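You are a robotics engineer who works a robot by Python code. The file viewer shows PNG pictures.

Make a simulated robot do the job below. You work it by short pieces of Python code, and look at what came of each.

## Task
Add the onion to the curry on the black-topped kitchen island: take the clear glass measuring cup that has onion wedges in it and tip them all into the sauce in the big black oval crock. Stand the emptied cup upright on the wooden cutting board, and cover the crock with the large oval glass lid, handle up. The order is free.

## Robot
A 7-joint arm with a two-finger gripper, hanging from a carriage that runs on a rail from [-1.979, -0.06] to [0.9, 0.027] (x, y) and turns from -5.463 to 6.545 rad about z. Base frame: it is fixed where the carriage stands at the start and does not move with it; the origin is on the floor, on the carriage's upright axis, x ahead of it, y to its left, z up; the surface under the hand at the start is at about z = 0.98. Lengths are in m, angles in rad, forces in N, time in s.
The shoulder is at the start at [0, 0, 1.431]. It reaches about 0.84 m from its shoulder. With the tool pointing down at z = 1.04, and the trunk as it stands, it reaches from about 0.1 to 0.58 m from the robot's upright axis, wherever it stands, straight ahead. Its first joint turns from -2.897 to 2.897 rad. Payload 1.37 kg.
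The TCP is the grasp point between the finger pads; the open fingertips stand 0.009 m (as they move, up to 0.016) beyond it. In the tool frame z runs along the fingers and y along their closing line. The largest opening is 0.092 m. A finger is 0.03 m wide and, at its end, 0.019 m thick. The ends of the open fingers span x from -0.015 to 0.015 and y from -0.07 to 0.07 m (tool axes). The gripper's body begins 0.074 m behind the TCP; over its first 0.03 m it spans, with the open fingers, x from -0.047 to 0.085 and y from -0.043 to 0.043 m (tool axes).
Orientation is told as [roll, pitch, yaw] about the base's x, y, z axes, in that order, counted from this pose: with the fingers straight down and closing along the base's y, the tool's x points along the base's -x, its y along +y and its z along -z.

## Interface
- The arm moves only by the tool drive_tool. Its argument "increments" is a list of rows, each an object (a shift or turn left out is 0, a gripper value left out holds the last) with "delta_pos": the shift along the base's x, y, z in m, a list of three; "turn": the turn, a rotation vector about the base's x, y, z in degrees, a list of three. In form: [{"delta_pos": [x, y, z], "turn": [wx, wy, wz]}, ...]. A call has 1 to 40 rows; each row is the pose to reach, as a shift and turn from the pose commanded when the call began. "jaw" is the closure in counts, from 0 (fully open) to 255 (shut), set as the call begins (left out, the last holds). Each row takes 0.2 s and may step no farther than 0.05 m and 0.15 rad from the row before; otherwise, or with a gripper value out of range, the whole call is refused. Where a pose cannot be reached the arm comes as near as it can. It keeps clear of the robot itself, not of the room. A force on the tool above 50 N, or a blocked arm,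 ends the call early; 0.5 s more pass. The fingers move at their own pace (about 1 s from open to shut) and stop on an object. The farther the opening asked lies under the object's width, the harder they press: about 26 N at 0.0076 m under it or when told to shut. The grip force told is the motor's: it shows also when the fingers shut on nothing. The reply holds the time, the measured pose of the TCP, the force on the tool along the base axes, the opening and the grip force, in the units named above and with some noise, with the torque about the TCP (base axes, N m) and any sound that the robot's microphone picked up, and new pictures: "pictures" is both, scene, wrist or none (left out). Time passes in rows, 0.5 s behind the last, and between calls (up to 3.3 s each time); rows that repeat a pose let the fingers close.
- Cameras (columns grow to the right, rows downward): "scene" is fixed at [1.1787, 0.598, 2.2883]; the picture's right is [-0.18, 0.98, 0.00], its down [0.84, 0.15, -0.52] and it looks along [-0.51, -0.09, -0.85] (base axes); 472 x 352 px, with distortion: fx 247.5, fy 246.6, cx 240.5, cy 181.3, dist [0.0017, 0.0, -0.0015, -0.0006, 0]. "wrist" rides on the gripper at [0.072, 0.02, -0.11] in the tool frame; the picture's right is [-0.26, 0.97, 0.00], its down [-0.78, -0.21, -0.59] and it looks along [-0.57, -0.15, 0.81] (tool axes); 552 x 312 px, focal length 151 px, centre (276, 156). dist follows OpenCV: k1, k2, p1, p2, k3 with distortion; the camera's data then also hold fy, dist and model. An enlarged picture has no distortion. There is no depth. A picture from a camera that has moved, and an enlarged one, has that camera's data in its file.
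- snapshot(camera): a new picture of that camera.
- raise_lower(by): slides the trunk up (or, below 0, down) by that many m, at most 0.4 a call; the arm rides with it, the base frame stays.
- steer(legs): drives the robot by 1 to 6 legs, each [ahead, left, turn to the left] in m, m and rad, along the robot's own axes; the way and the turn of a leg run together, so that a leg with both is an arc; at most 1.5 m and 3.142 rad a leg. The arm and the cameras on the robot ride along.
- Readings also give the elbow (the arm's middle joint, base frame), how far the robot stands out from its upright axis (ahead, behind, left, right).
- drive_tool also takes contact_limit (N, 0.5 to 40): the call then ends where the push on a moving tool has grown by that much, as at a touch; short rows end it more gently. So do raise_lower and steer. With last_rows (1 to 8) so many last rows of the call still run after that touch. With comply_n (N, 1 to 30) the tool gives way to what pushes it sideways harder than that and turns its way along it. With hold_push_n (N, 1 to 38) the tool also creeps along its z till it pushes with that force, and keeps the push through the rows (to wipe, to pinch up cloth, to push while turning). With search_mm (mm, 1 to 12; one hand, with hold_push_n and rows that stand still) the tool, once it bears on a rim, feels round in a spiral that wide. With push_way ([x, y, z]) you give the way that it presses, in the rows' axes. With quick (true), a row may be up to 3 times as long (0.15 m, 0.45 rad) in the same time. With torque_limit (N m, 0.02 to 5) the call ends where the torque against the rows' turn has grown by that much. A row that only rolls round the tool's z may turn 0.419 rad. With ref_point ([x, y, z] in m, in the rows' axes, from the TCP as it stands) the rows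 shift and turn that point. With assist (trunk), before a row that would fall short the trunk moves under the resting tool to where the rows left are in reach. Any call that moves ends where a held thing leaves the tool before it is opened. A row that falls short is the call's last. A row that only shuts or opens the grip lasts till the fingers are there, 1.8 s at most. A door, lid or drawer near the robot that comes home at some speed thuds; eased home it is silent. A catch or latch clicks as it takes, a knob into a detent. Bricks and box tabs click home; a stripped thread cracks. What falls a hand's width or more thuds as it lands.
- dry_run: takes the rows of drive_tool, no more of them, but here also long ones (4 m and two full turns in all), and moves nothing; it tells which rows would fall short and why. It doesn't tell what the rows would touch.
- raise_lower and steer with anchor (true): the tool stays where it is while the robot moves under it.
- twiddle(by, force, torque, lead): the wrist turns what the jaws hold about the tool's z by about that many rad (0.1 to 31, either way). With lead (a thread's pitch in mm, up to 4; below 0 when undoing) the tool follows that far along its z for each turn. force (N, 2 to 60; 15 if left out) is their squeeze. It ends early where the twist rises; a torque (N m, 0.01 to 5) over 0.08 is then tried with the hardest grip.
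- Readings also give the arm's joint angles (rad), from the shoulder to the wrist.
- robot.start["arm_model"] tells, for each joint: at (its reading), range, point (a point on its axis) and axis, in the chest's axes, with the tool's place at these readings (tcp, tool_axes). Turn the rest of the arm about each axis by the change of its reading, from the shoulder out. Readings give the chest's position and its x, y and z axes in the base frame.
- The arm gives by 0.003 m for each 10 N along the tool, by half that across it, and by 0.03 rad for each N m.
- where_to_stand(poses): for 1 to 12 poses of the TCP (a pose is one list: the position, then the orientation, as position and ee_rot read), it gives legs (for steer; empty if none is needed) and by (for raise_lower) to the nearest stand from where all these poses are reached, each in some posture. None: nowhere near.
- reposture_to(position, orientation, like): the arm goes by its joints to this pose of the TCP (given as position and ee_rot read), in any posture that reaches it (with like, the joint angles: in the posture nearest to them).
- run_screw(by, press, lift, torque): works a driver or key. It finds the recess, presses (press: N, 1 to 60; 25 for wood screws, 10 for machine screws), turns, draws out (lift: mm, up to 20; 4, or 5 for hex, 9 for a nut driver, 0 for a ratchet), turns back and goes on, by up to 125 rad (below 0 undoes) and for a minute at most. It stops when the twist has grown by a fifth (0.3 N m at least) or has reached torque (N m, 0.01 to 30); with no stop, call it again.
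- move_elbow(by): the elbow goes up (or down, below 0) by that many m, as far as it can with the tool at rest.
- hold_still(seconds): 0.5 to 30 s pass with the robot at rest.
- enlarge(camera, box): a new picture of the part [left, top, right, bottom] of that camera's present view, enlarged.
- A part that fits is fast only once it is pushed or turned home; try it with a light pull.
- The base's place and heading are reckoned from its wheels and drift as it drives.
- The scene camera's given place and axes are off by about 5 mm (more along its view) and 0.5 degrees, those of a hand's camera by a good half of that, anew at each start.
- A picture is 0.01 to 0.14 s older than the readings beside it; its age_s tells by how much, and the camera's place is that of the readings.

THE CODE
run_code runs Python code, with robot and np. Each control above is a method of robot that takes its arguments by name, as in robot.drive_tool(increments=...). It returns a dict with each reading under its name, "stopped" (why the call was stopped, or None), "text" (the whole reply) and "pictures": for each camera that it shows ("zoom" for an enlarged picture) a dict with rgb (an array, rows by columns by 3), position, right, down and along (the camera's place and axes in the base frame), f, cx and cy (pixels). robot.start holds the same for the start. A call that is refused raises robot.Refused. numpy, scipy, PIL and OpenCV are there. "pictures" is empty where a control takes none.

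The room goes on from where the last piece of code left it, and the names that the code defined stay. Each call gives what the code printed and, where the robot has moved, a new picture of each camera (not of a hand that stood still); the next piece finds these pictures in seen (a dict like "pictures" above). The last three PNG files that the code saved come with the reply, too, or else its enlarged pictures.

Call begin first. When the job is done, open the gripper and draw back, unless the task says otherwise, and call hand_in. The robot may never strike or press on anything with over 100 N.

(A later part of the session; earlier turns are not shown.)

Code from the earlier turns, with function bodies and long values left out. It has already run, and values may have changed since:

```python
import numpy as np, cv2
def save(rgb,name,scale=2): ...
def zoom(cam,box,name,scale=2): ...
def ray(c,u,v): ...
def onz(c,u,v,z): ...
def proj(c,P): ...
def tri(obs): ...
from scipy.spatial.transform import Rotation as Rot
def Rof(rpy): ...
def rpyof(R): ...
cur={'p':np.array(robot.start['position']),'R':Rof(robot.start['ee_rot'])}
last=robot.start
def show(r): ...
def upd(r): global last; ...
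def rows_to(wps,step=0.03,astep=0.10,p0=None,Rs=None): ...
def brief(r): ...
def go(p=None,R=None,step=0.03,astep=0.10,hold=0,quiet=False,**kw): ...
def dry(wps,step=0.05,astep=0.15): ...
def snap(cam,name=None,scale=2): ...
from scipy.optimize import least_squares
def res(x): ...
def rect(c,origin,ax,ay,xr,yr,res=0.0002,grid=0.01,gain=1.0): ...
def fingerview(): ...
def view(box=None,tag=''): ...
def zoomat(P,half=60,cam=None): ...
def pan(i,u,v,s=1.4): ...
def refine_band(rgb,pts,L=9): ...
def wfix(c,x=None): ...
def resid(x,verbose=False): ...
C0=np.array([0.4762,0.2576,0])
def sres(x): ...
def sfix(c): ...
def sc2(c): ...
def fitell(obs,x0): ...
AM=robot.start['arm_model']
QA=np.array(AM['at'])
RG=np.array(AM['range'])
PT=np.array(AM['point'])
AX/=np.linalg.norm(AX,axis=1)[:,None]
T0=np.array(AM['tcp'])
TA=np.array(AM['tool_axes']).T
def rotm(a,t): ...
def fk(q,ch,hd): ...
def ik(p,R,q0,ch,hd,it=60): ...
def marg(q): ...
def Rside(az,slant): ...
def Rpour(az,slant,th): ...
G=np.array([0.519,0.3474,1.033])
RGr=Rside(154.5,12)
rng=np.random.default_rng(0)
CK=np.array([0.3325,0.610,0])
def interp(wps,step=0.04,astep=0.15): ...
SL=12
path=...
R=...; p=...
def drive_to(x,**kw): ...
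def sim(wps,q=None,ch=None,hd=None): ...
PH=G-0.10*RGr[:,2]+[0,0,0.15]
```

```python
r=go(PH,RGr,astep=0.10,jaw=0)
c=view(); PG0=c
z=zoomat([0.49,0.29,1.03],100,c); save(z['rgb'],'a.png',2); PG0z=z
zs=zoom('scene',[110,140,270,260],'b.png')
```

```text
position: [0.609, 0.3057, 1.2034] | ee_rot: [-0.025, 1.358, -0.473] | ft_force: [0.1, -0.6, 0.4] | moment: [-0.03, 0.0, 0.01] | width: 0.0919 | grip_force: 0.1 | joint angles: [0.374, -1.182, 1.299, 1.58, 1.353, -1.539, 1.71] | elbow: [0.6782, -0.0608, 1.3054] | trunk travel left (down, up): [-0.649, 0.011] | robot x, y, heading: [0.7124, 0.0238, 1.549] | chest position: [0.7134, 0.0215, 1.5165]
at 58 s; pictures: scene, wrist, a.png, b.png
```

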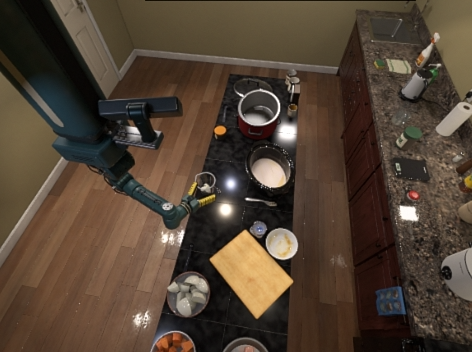

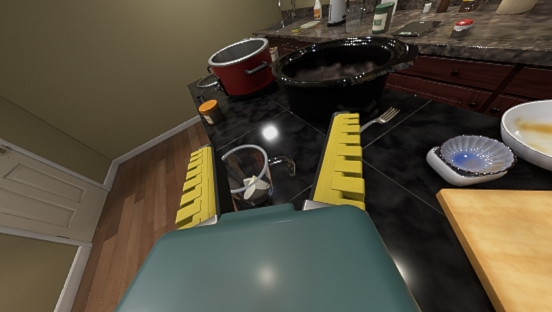

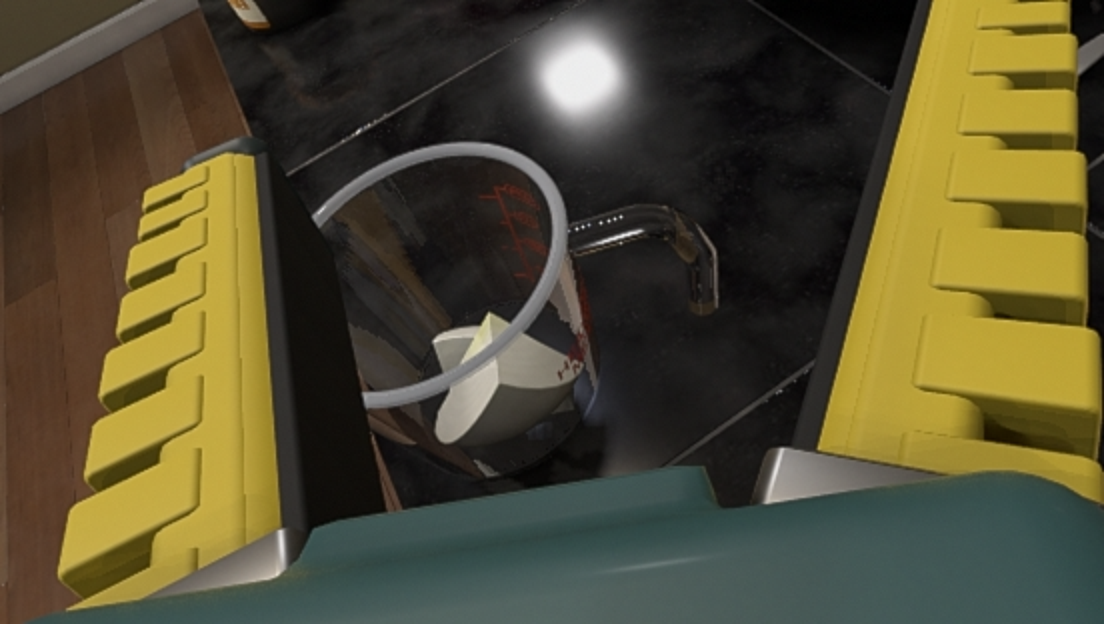

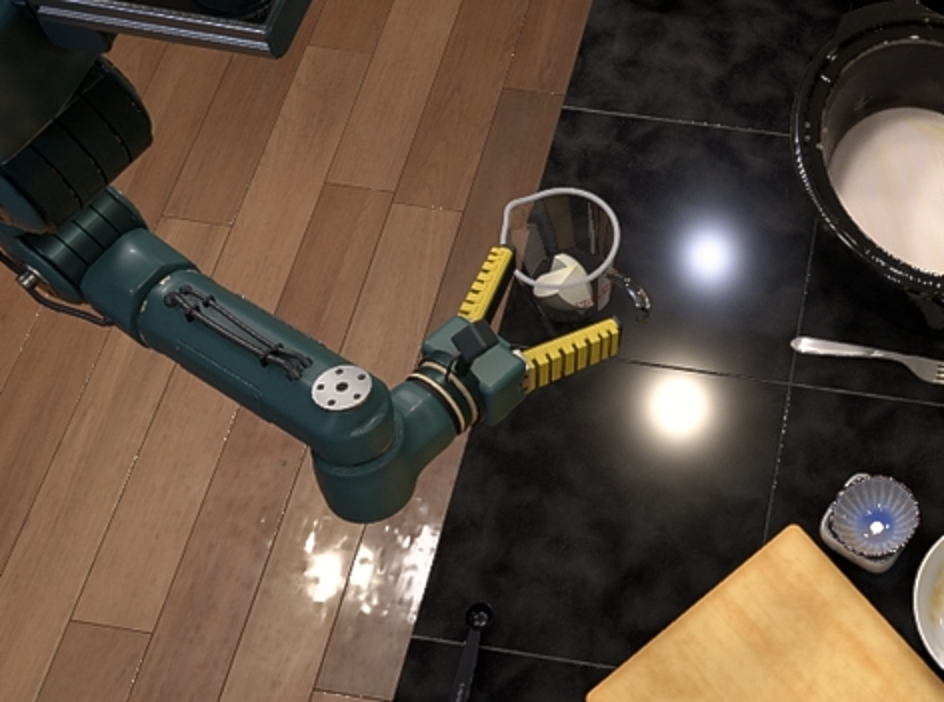

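```python
r=go(G-0.09*RGr[:,2]+[0,0,0.05],RGr,jaw=172,step=0.02,quiet=True)
r=go(G-0.085*RGr[:,2],RGr,step=0.01,contact_limit=6)
c=view(); PG1=c
z=zoomat([0.505,0.32,1.04],90,c); PG1z=z
def cupmodel(C,ang,dz=0):
    er=np.array([np.cos(ang),np.sin(ang),0]); t=np.linspace(0,2*np.pi,40)
    rim=np.stack([C[0]+0.056*np.cos(t),C[1]+0.056*np.sin(t),0*t+1.0745+dz],1)
    h=np.array([C+er*r+[0,0,z+dz] for r,z in [(0.058,1.062),(0.07,1.062),(0.085,1.062),(0.098,1.048),(0.101,1.025),(0.097,1.0)]])
    return np.vstack([rim,h])
def overlay(c,P,name,scale=2,gain=1.5,fix=wfix):
    cc=fix(c); cc['scale']=scale
    im=cv2.resize((255*(c['rgb']/255.)**(1/gain)).astype(np.uint8),None,fx=scale,fy=scale,interpolation=cv2.INTER_CUBIC)
    for u,v in proj(cc,P):
        if abs(u)<1e4 and abs(v)<1e4: cv2.circle(im,(int(round(u)),int(round(v))),2,(255,0,0),-1)
    save(im,name,1)
overlay(PG1z,cupmodel(C0,np.radians(64.5)),'a.png')
overlay(PG0z,cupmodel(C0,np.radians(64.5)),'b.png')
zs=zoom('scene',[150,160,240,240],'c.png')
```

```text
position: [0.5946, 0.3107, 1.0506] | ee_rot: [0.012, 1.365, -0.43] | ft_force: [0.4, 0.7, 0.2] | moment: [0.0, -0.02, 0.01] | width: 0.0305 | grip_force: 2.7 | joint angles: [0.314, -0.792, 0.972, 1.14, 1.396, -1.415, 1.344] | elbow: [0.6991, -0.0222, 1.2623] | trunk travel left (down, up): [-0.635, 0.025] | robot x, y, heading: [0.7124, 0.0238, 1.549] | chest position: [0.7134, 0.0215, 1.5165]
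at 62 s; pictures: scene, wrist, a.png, b.png, c.png
```

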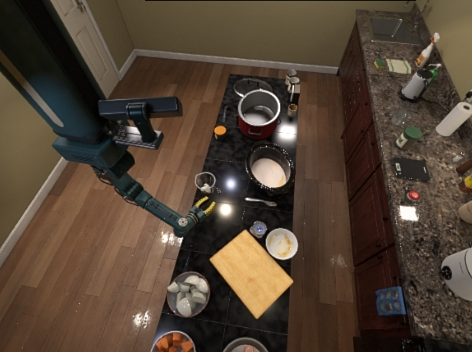

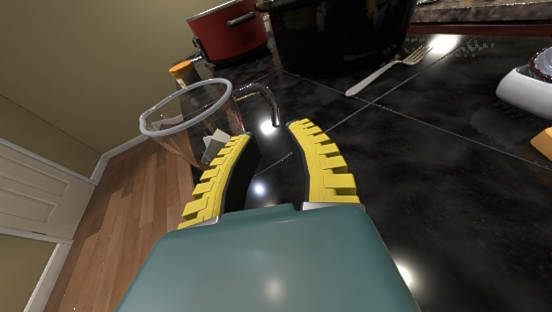

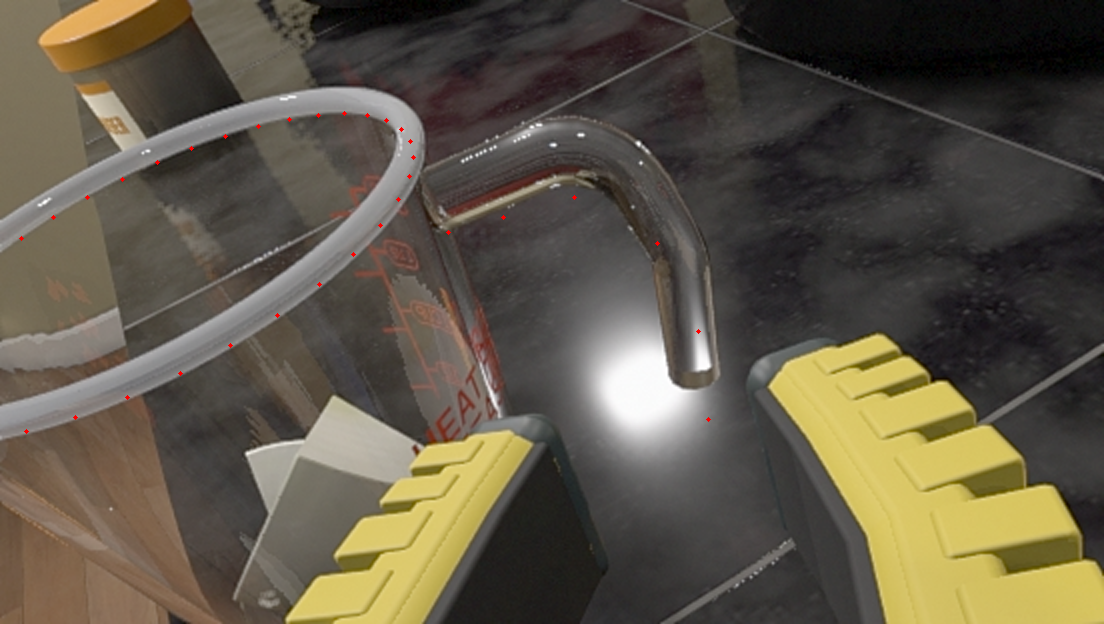

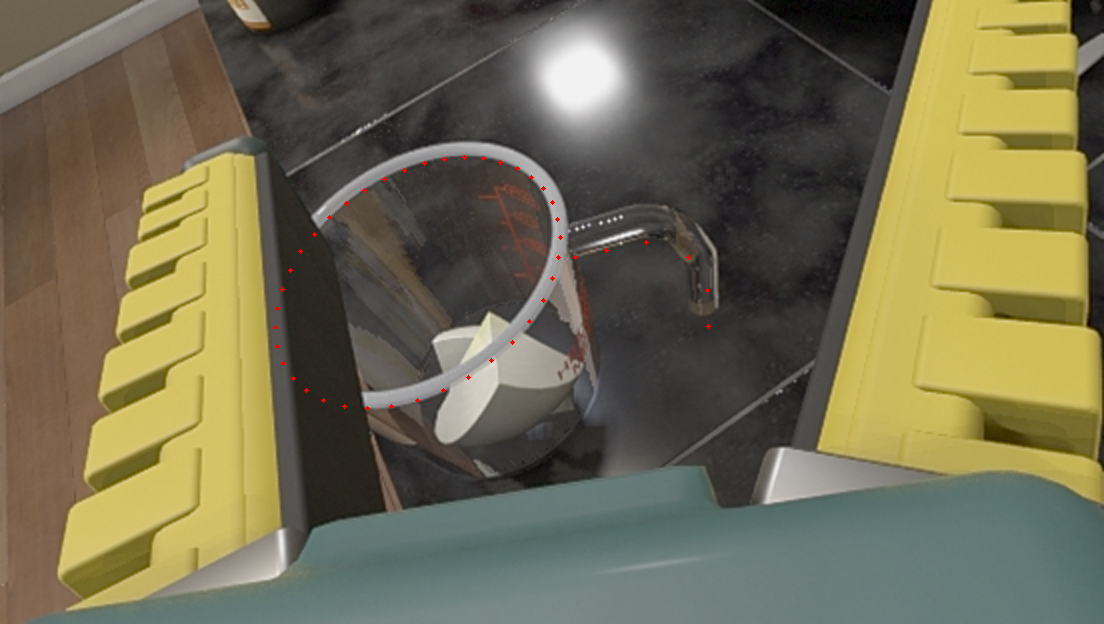

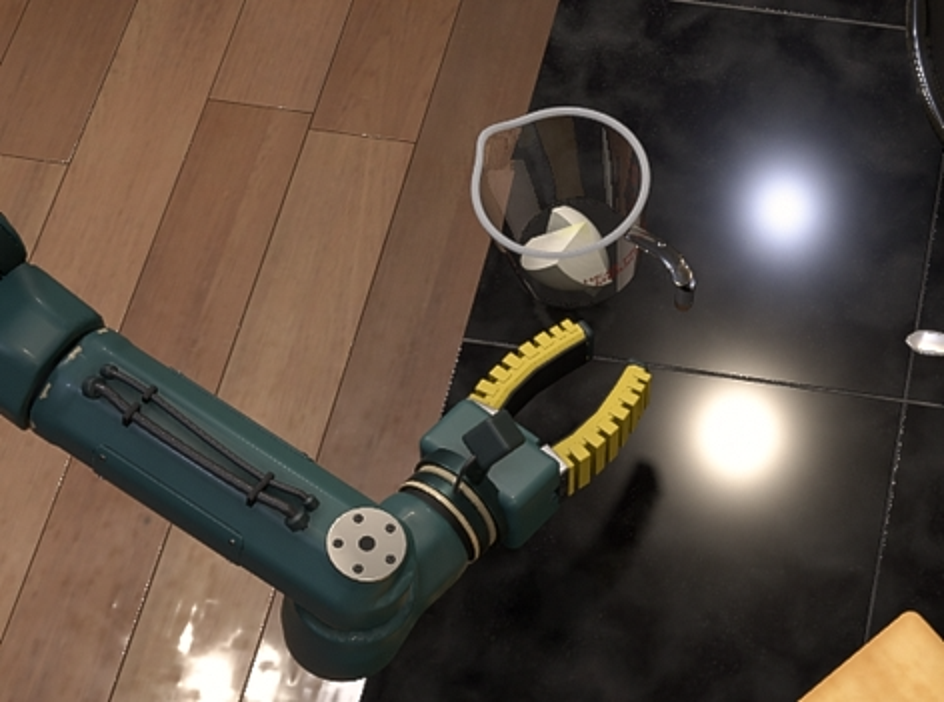

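```python
P1=wfix(sc2(PG1z)); P0=wfix(sc2(PG0z))
ob=[(P1,[(20,215),(150,157),(290,103),(350,99),(400,113),(413,150),(395,200),(350,243),(280,295),(180,352),(80,398),(20,418)]),(P0,[(330,210),(390,167),(460,149),(520,163),(553,205),(558,255),(535,305),(490,355),(430,390),(380,400)])]
def f(x):
    o=[]
    for c,pts in ob:
        t=np.linspace(0,2*np.pi,720); uv=proj(c,np.stack([x[0]+x[3]*np.cos(t),x[1]+x[3]*np.sin(t),0*t+x[2]],1))
        o+=[np.linalg.norm(uv-p,axis=1).min() for p in pts]
    return o
s=least_squares(f,[0.476,0.2576,1.078,0.056],diff_step=1e-4); print(s.x.round(4),np.round(s.fun,1))
print('end',tri([(P1,693,378),(P0,704,308)]))
print('top',tri([(P1,560,147),(P0,648,221)]))
C1=np.array([s.x[0],s.x[1],0])
e=tri([(P1,693,378),(P0,704,308)])[0]; ang=np.arctan2(e[1]-C1[1],e[0]-C1[0]); print(np.degrees(ang))
er=np.array([np.cos(ang),np.sin(ang),0])
save(np.hstack([rect(c,C1,er,[0,0,1],(0.02,0.13),(0.98,1.10),gain=1.6) for c in (P1,P0)]),'a.png',1)
```

```text
[0.4749 0.2586 1.0767 0.0568] [6.5 5.2 2.1 0.2 0.6 0.4 6.  2.  1.  3.2 0.9 1.  2.2 0.4 0.6 1.4 3.4 0.3
 0.9 0.7 0.4 1.8]
end (array([0.51769022, 0.3454066 , 1.01258985]), [0.0005579955942899655, 0.0005579955942900368])
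top (array([0.51284226, 0.33646134, 1.07168985]), [0.0012343105346305737, 0.0012343105346307253])
63.77110843221311
at 62 s; pictures: a.png
```

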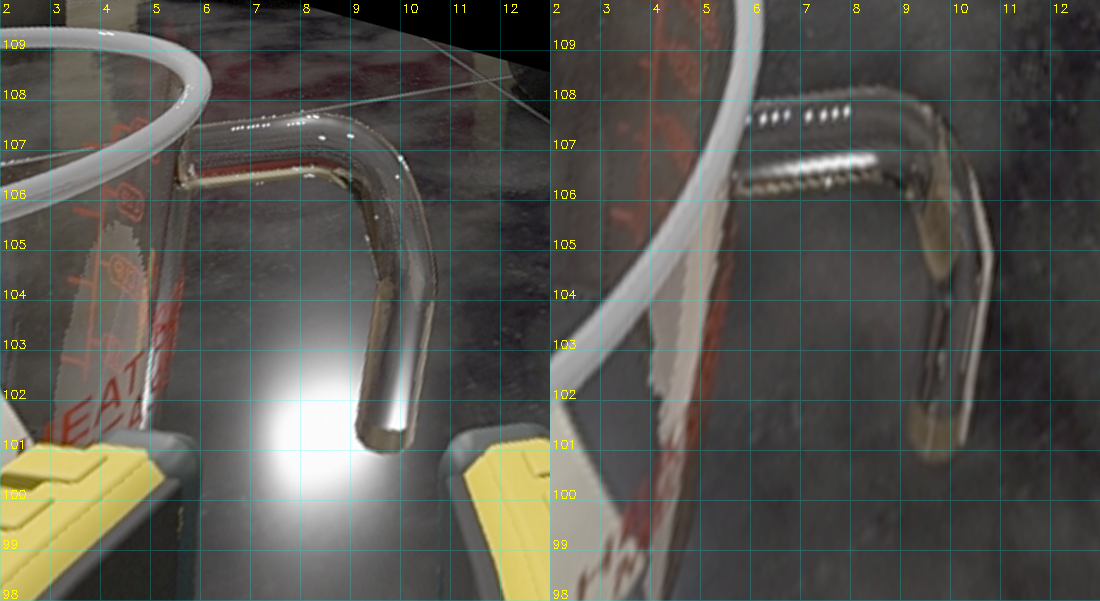

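```python
RGr=Rpour(154,11,-4)
GH=C1+0.0995*er+[0,0,1.036]
G=GH-0.003*RGr[:,2]
r=go(G-0.03*RGr[:,2],RGr,step=0.01,jaw=185,contact_limit=4)
c=view(); z=zoomat(GH,70,c); PG2z=z
tl=lambda: np.array([cur['p']+cur['R']@np.array([x,0,zz]) for x in (-0.015,0,0.015) for zz in (0.003,0.033)])
overlay(z,tl(),'a.png')
zs=zoom('scene',[185,165,235,215],'b.png')
print(cur['R'].T@(GH-cur['p']))
```

```text
position: [0.5481, 0.3354, 1.0421] | ee_rot: [-0.362, 1.363, -0.812] | ft_force: [0.6, 0.1, 0.8] | moment: [-0.02, -0.02, -0.02] | width: 0.026 | grip_force: 2.8 | joint angles: [0.099, -0.717, 0.946, 1.07, 1.463, -1.211, 1.424] | elbow: [0.7084, -0.0113, 1.2532] | trunk travel left (down, up): [-0.635, 0.025] | robot x, y, heading: [0.7124, 0.0238, 1.549] | chest position: [0.7134, 0.0215, 1.5165]
[ 8.92326433e-05 -1.12557955e-03  3.26085495e-02]
at 65 s; pictures: scene, wrist, a.png, b.png
```

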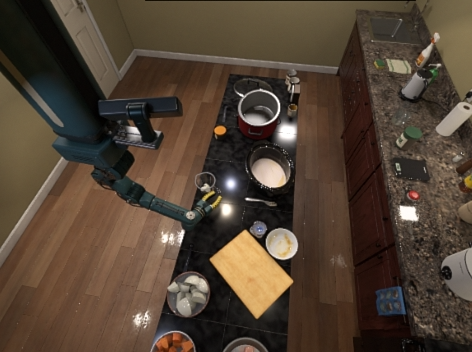

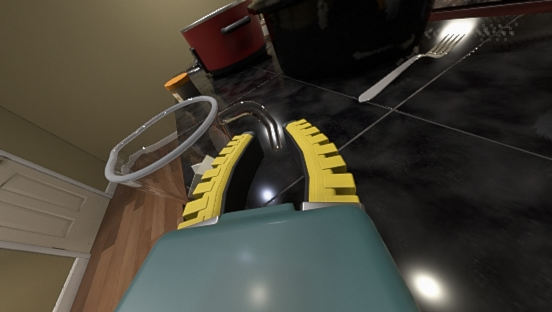

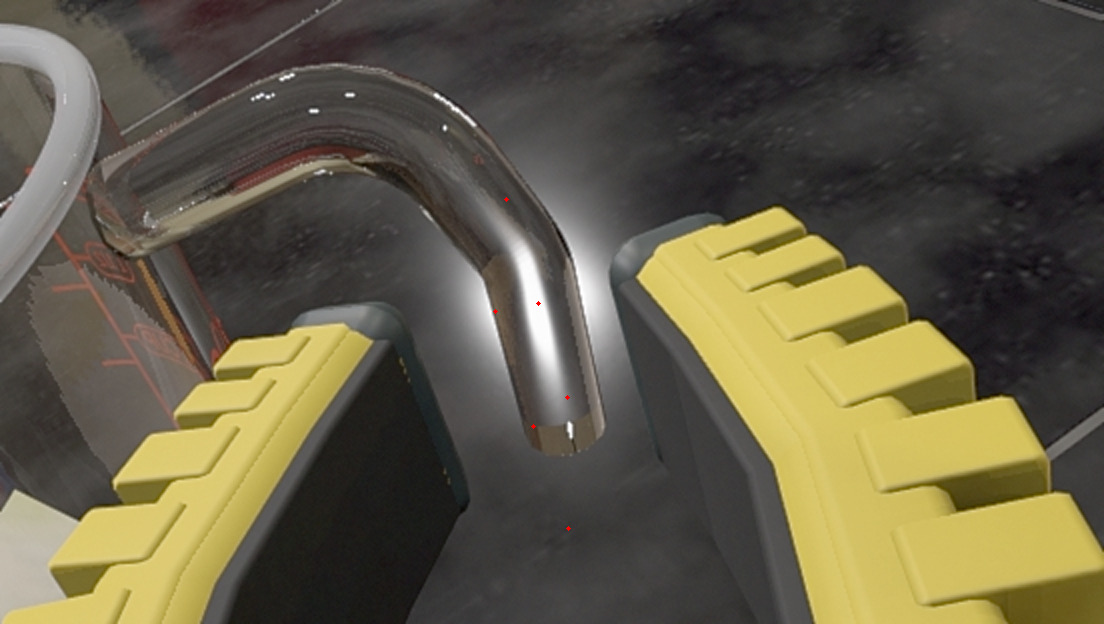

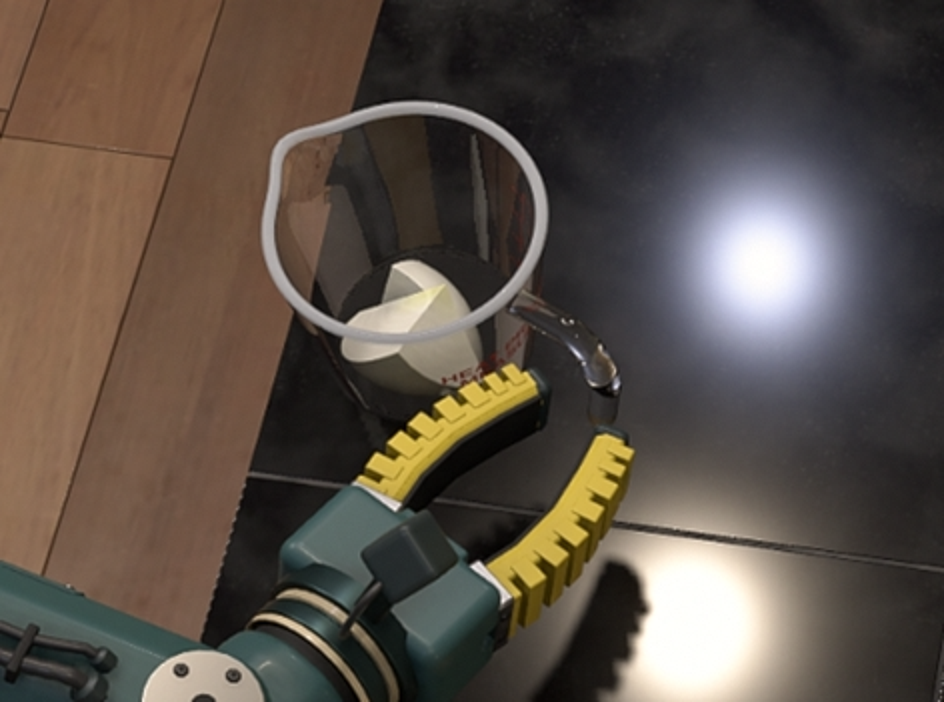

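```python
r=go(G,RGr,step=0.005,contact_limit=3)
c=view(); z=zoomat(GH,70,c); overlay(z,tl(),'a.png')
print(cur['R'].T@(GH-cur['p']))
zs=zoom('scene',[185,165,235,215],'b.png')
```

```text
position: [0.5204, 0.3465, 1.0365] | ee_rot: [-0.361, 1.364, -0.809] | ft_force: [0.7, 0.0, -0.2] | moment: [-0.01, 0.0, 0.05] | width: 0.026 | grip_force: 2.8 | joint angles: [-0.014, -0.668, 0.925, 1.035, 1.492, -1.101, 1.428] | elbow: [0.713, -0.0012, 1.2544] | trunk travel left (down, up): [-0.635, 0.025] | robot x, y, heading: [0.7124, 0.0238, 1.549] | chest position: [0.7134, 0.0215, 1.5165]
[0.00028704 0.00084366 0.00219743]
at 67 s; pictures: scene, wrist, a.png, b.png
```

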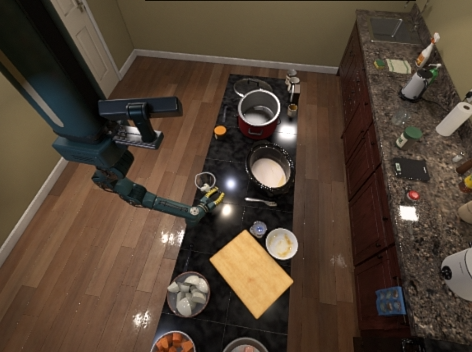

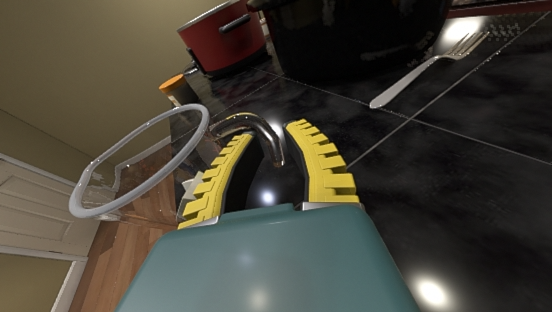

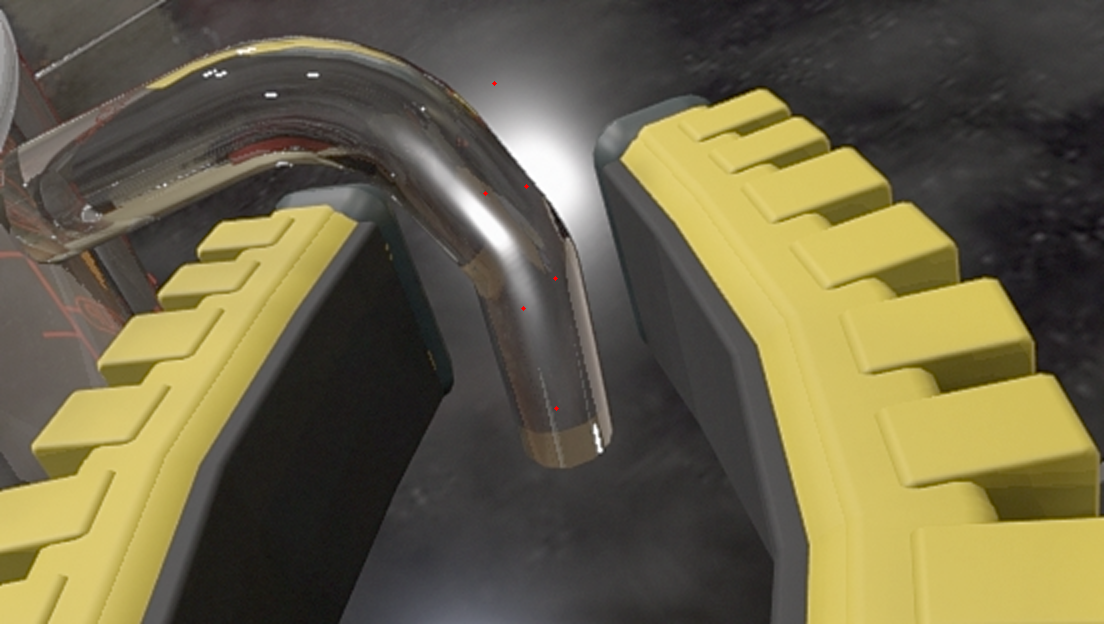

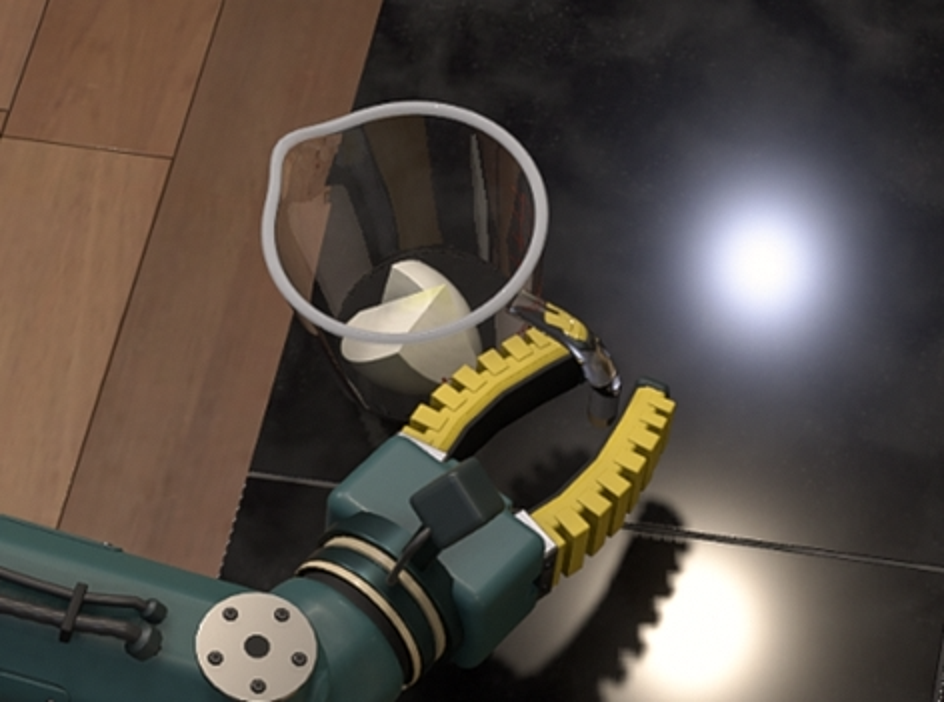

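```python
P3=wfix(sc2(z)); P2=wfix(sc2(PG2z))
e=tri([(P3,567,443),(P2,564,437),(P1,693,378),(P0,704,308)]); print(e, cur['R'].T@(e[0]-cur['p']))
e=tri([(P3,520,255),(P2,527,258)]); print(e, cur['R'].T@(e[0]-cur['p']))
r=upd(robot.drive_tool(increments=[{'delta_pos':list(-0.002*cur['R'][:,2])}]*2)); 
r=upd(robot.drive_tool(increments=[{'delta_pos':[0,0,0]}]*6,jaw=255)); brief(r)
c=view(); z=zoomat(GH,70,c); overlay(z,tl(),'a.png'); GR0=c
zs=zoom('scene',[185,165,235,215],'b.png')
```

```text
(array([0.51827141, 0.34487632, 1.01284382]), [0.0002960637146966799, 0.0006427800759427769, 0.0003077402637645745, 0.0009927572927947686]) [-0.02272894 -0.00039629  0.0059341 ]
(array([0.5183889 , 0.34993528, 1.0425255 ]), [0.0003471349075042783, 0.00034713490750422625]) [0.00705643 0.00205685 0.00227031]
position: [0.5224, 0.3436, 1.0388] | ee_rot: [-0.33, 1.364, -0.779] | ft_force: [-0.4, 1.1, 0.4] | mean force: [0.63, 0.26, 0.27] | moment: [0.15, -0.09, 0.02] | width: 0.0045 | grip_force: 27.9 | joint angles: [-0.01, -0.677, 0.93, 1.042, 1.487, -1.105, 1.426] | elbow: [0.7133, -0.0025, 1.2548] | trunk travel left (down, up): [-0.635, 0.025] | robot x, y, heading: [0.7124, 0.0238, 1.549] | chest position: [0.7134, 0.0215, 1.5165]
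at 70 s; pictures: scene, wrist, a.png, b.png
```

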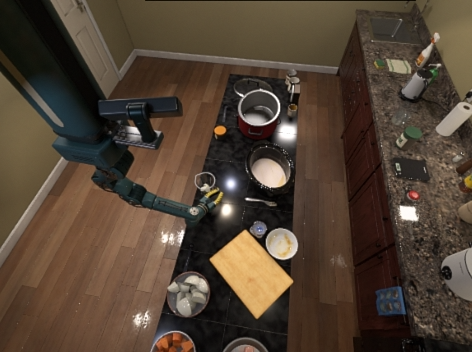

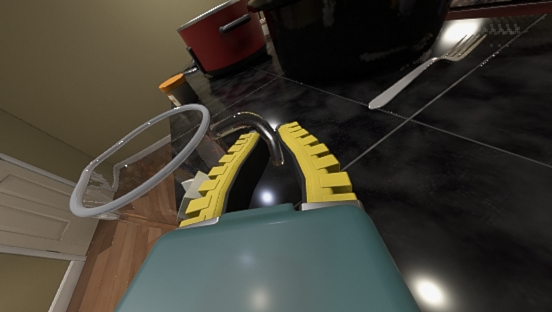

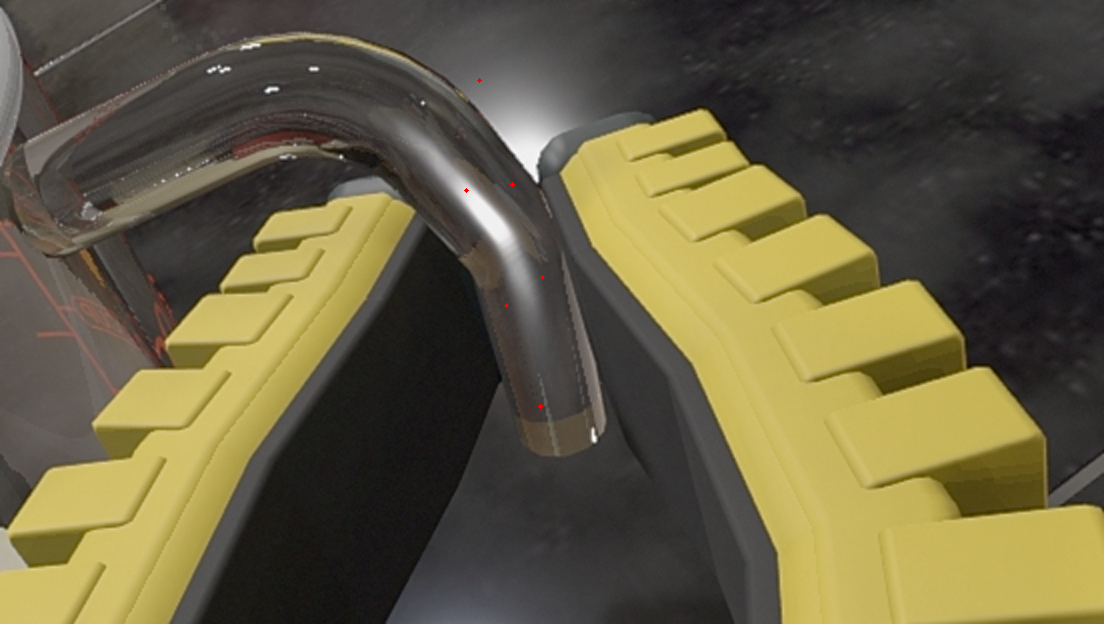

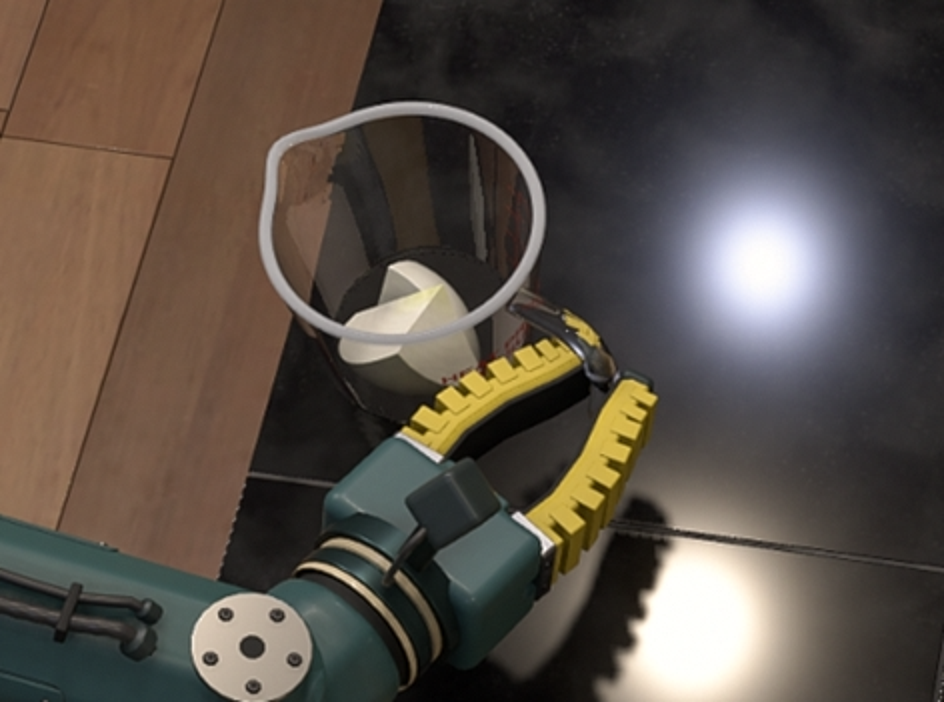

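```python
def rel(d=(0,0,0),step=0.005,hold=0,**kw):
    d=np.array(d,float); n=max(1,int(np.ceil(np.linalg.norm(d)/step)))
    rows=[{'delta_pos':[float(a) for a in d*i/n]} for i in range(1,n+1)]; rows+=[rows[-1]]*hold
    r=upd(robot.drive_tool(increments=rows,**kw)); brief(r); return r
r=rel([0,0,0.025],0.003,hold=4)
c=view(); GR1=c; brief(last)
save(np.vstack([GR0['rgb'],GR1['rgb']]),'a.png',2)
zs=zoom('scene',[185,165,235,215],'b.png')
```

```text
position: [0.5205, 0.3455, 1.0626] | ee_rot: [-0.321, 1.363, -0.773] | ft_force: [0.4, -0.1, -5.9] | mean force: [-0.16, 0.1, -5.96] | moment: [0.43, -0.29, 0.01] | width: 0.0043 | grip_force: 27.7 | joint angles: [-0.023, -0.759, 1.002, 1.117, 1.456, -1.096, 1.497] | elbow: [0.7124, -0.0151, 1.2621] | trunk travel left (down, up): [-0.635, 0.025] | robot x, y, heading: [0.7124, 0.0238, 1.549] | chest position: [0.7135, 0.0214, 1.5165]
position: [0.5205, 0.3455, 1.0626] | ee_rot: [-0.321, 1.363, -0.773] | ft_force: [0.3, 0.6, -5.9] | mean force: [0.07, -0.16, -5.75] | moment: [0.44, -0.29, 0.06] | width: 0.0043 | grip_force: 28.9 | joint angles: [-0.023, -0.759, 1.002, 1.117, 1.456, -1.096, 1.497] | elbow: [0.7124, -0.0151, 1.2621] | trunk travel left (down, up): [-0.635, 0.025] | robot x, y, heading: [0.7124, 0.0238, 1.549] | chest position: [0.7135, 0.0214, 1.5165]
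at 73 s; pictures: scene, wrist, a.png, b.png
```

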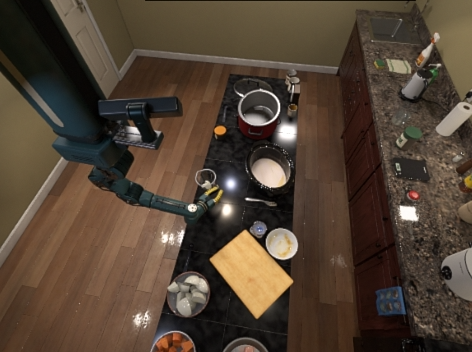

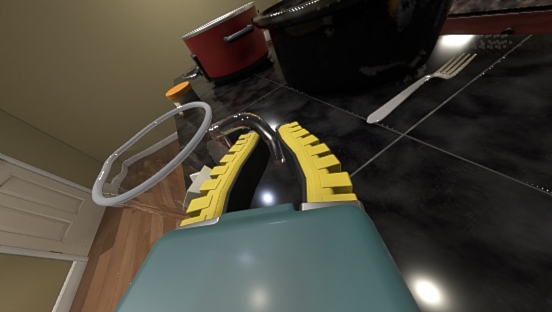

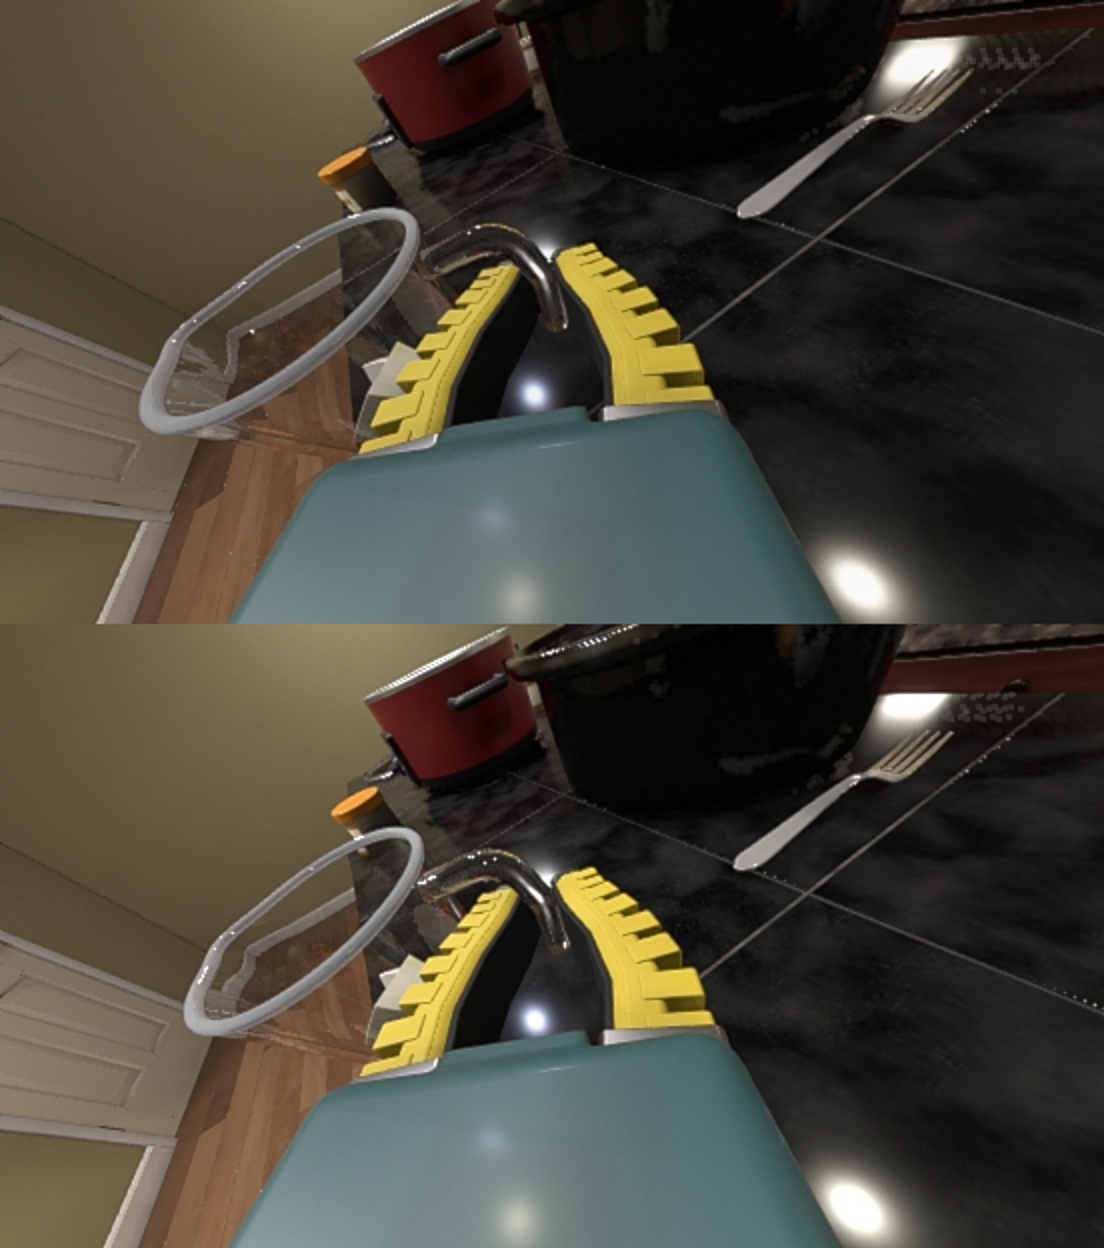

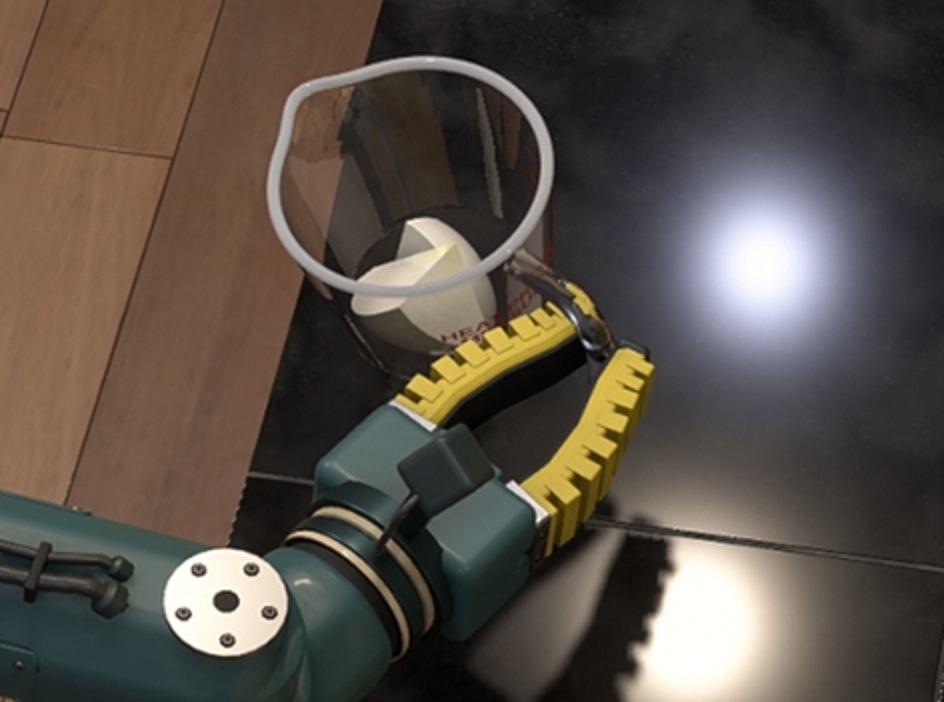

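```python
r=upd(robot.hold_still(seconds=2)); brief(r)
c=view(); GR2=c
def rimfit(c,pts,spout=None,x0=None):
    cc=wfix(sc2(c)); t=np.linspace(0,2*np.pi,1500)
    def circ(x):
        n=np.array([x[3],x[4],1.]); n/=np.linalg.norm(n); a=np.cross([0,1,0],n); a/=np.linalg.norm(a); b=np.cross(n,a)
        return x[:3]+0.0565*(np.outer(np.cos(t),a)+np.outer(np.sin(t),b)),n
    def f(x):
        uv=proj(cc,circ(x)[0]); cen=uv.mean(0); o=[]
        for p in pts:
            d=np.linalg.norm(uv-p,axis=1); i=d.argmin(); tg=uv[(i+1)%1499]-uv[i-1]; tg/=np.linalg.norm(tg); o.append(tg[0]*(p[1]-uv[i,1])-tg[1]*(p[0]-uv[i,0]))
        return o
    s=least_squares(f,x0,diff_step=None,x_scale=[.01,.01,.01,.1,.1]); n=circ(s.x)[1]
    print('centre',s.x[:3].round(4),'normal',n.round(3),'rms',np.std(s.fun).round(2),'tool:',(c['tR'].T@(s.x[:3]-c['tp'])).round(4),(c['tR'].T@n).round(3))
    return s.x[:3],n
rimfit(GR0,[(300,245),(350,222),(390,213),(412,228),(402,270),(370,315),(320,360),(260,397),(200,420)],x0=[0.475,0.258,1.077,0,0])
rimfit(GR1,[(310,866-624),(360,840-624),(400,831-624),(418,850-624),(405,895-624),(370,943-624),(320,988-624),(270,1017-624)],x0=[0.475,0.258,1.1,0,0])
d=np.abs(GR2['rgb'].astype(int)-GR1['rgb']).clip(0,80)*3
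save(np.vstack([GR2['rgb'],d.astype(np.uint8)]),'a.png',2)
```

```text
position: [0.5205, 0.3454, 1.0625] | ee_rot: [-0.324, 1.362, -0.773] | ft_force: [-0.4, -0.3, -6.4] | mean force: [-0.08, -0.08, -5.97] | moment: [0.45, -0.29, -0.02] | width: 0.0043 | grip_force: 28.3 | joint angles: [-0.023, -0.759, 1.002, 1.117, 1.456, -1.096, 1.497] | elbow: [0.7124, -0.0151, 1.2621] | trunk travel left (down, up): [-0.635, 0.025] | robot x, y, heading: [0.7124, 0.0238, 1.549] | chest position: [0.7135, 0.0214, 1.5165]
centre [0.4713 0.2558 1.0741] normal [0.034 0.003 0.999] rms 0.71 tool: [ 0.0294 -0.1035  0.0016] [ 0.974 -0.049 -0.223]
centre [0.4602 0.2589 1.0917] normal [ 0.059 -0.065  0.996] rms 0.61 tool: [ 0.0249 -0.1061  0.0111] [ 0.957 -0.097 -0.274]
at 76 s; pictures: scene, wrist, a.png
```

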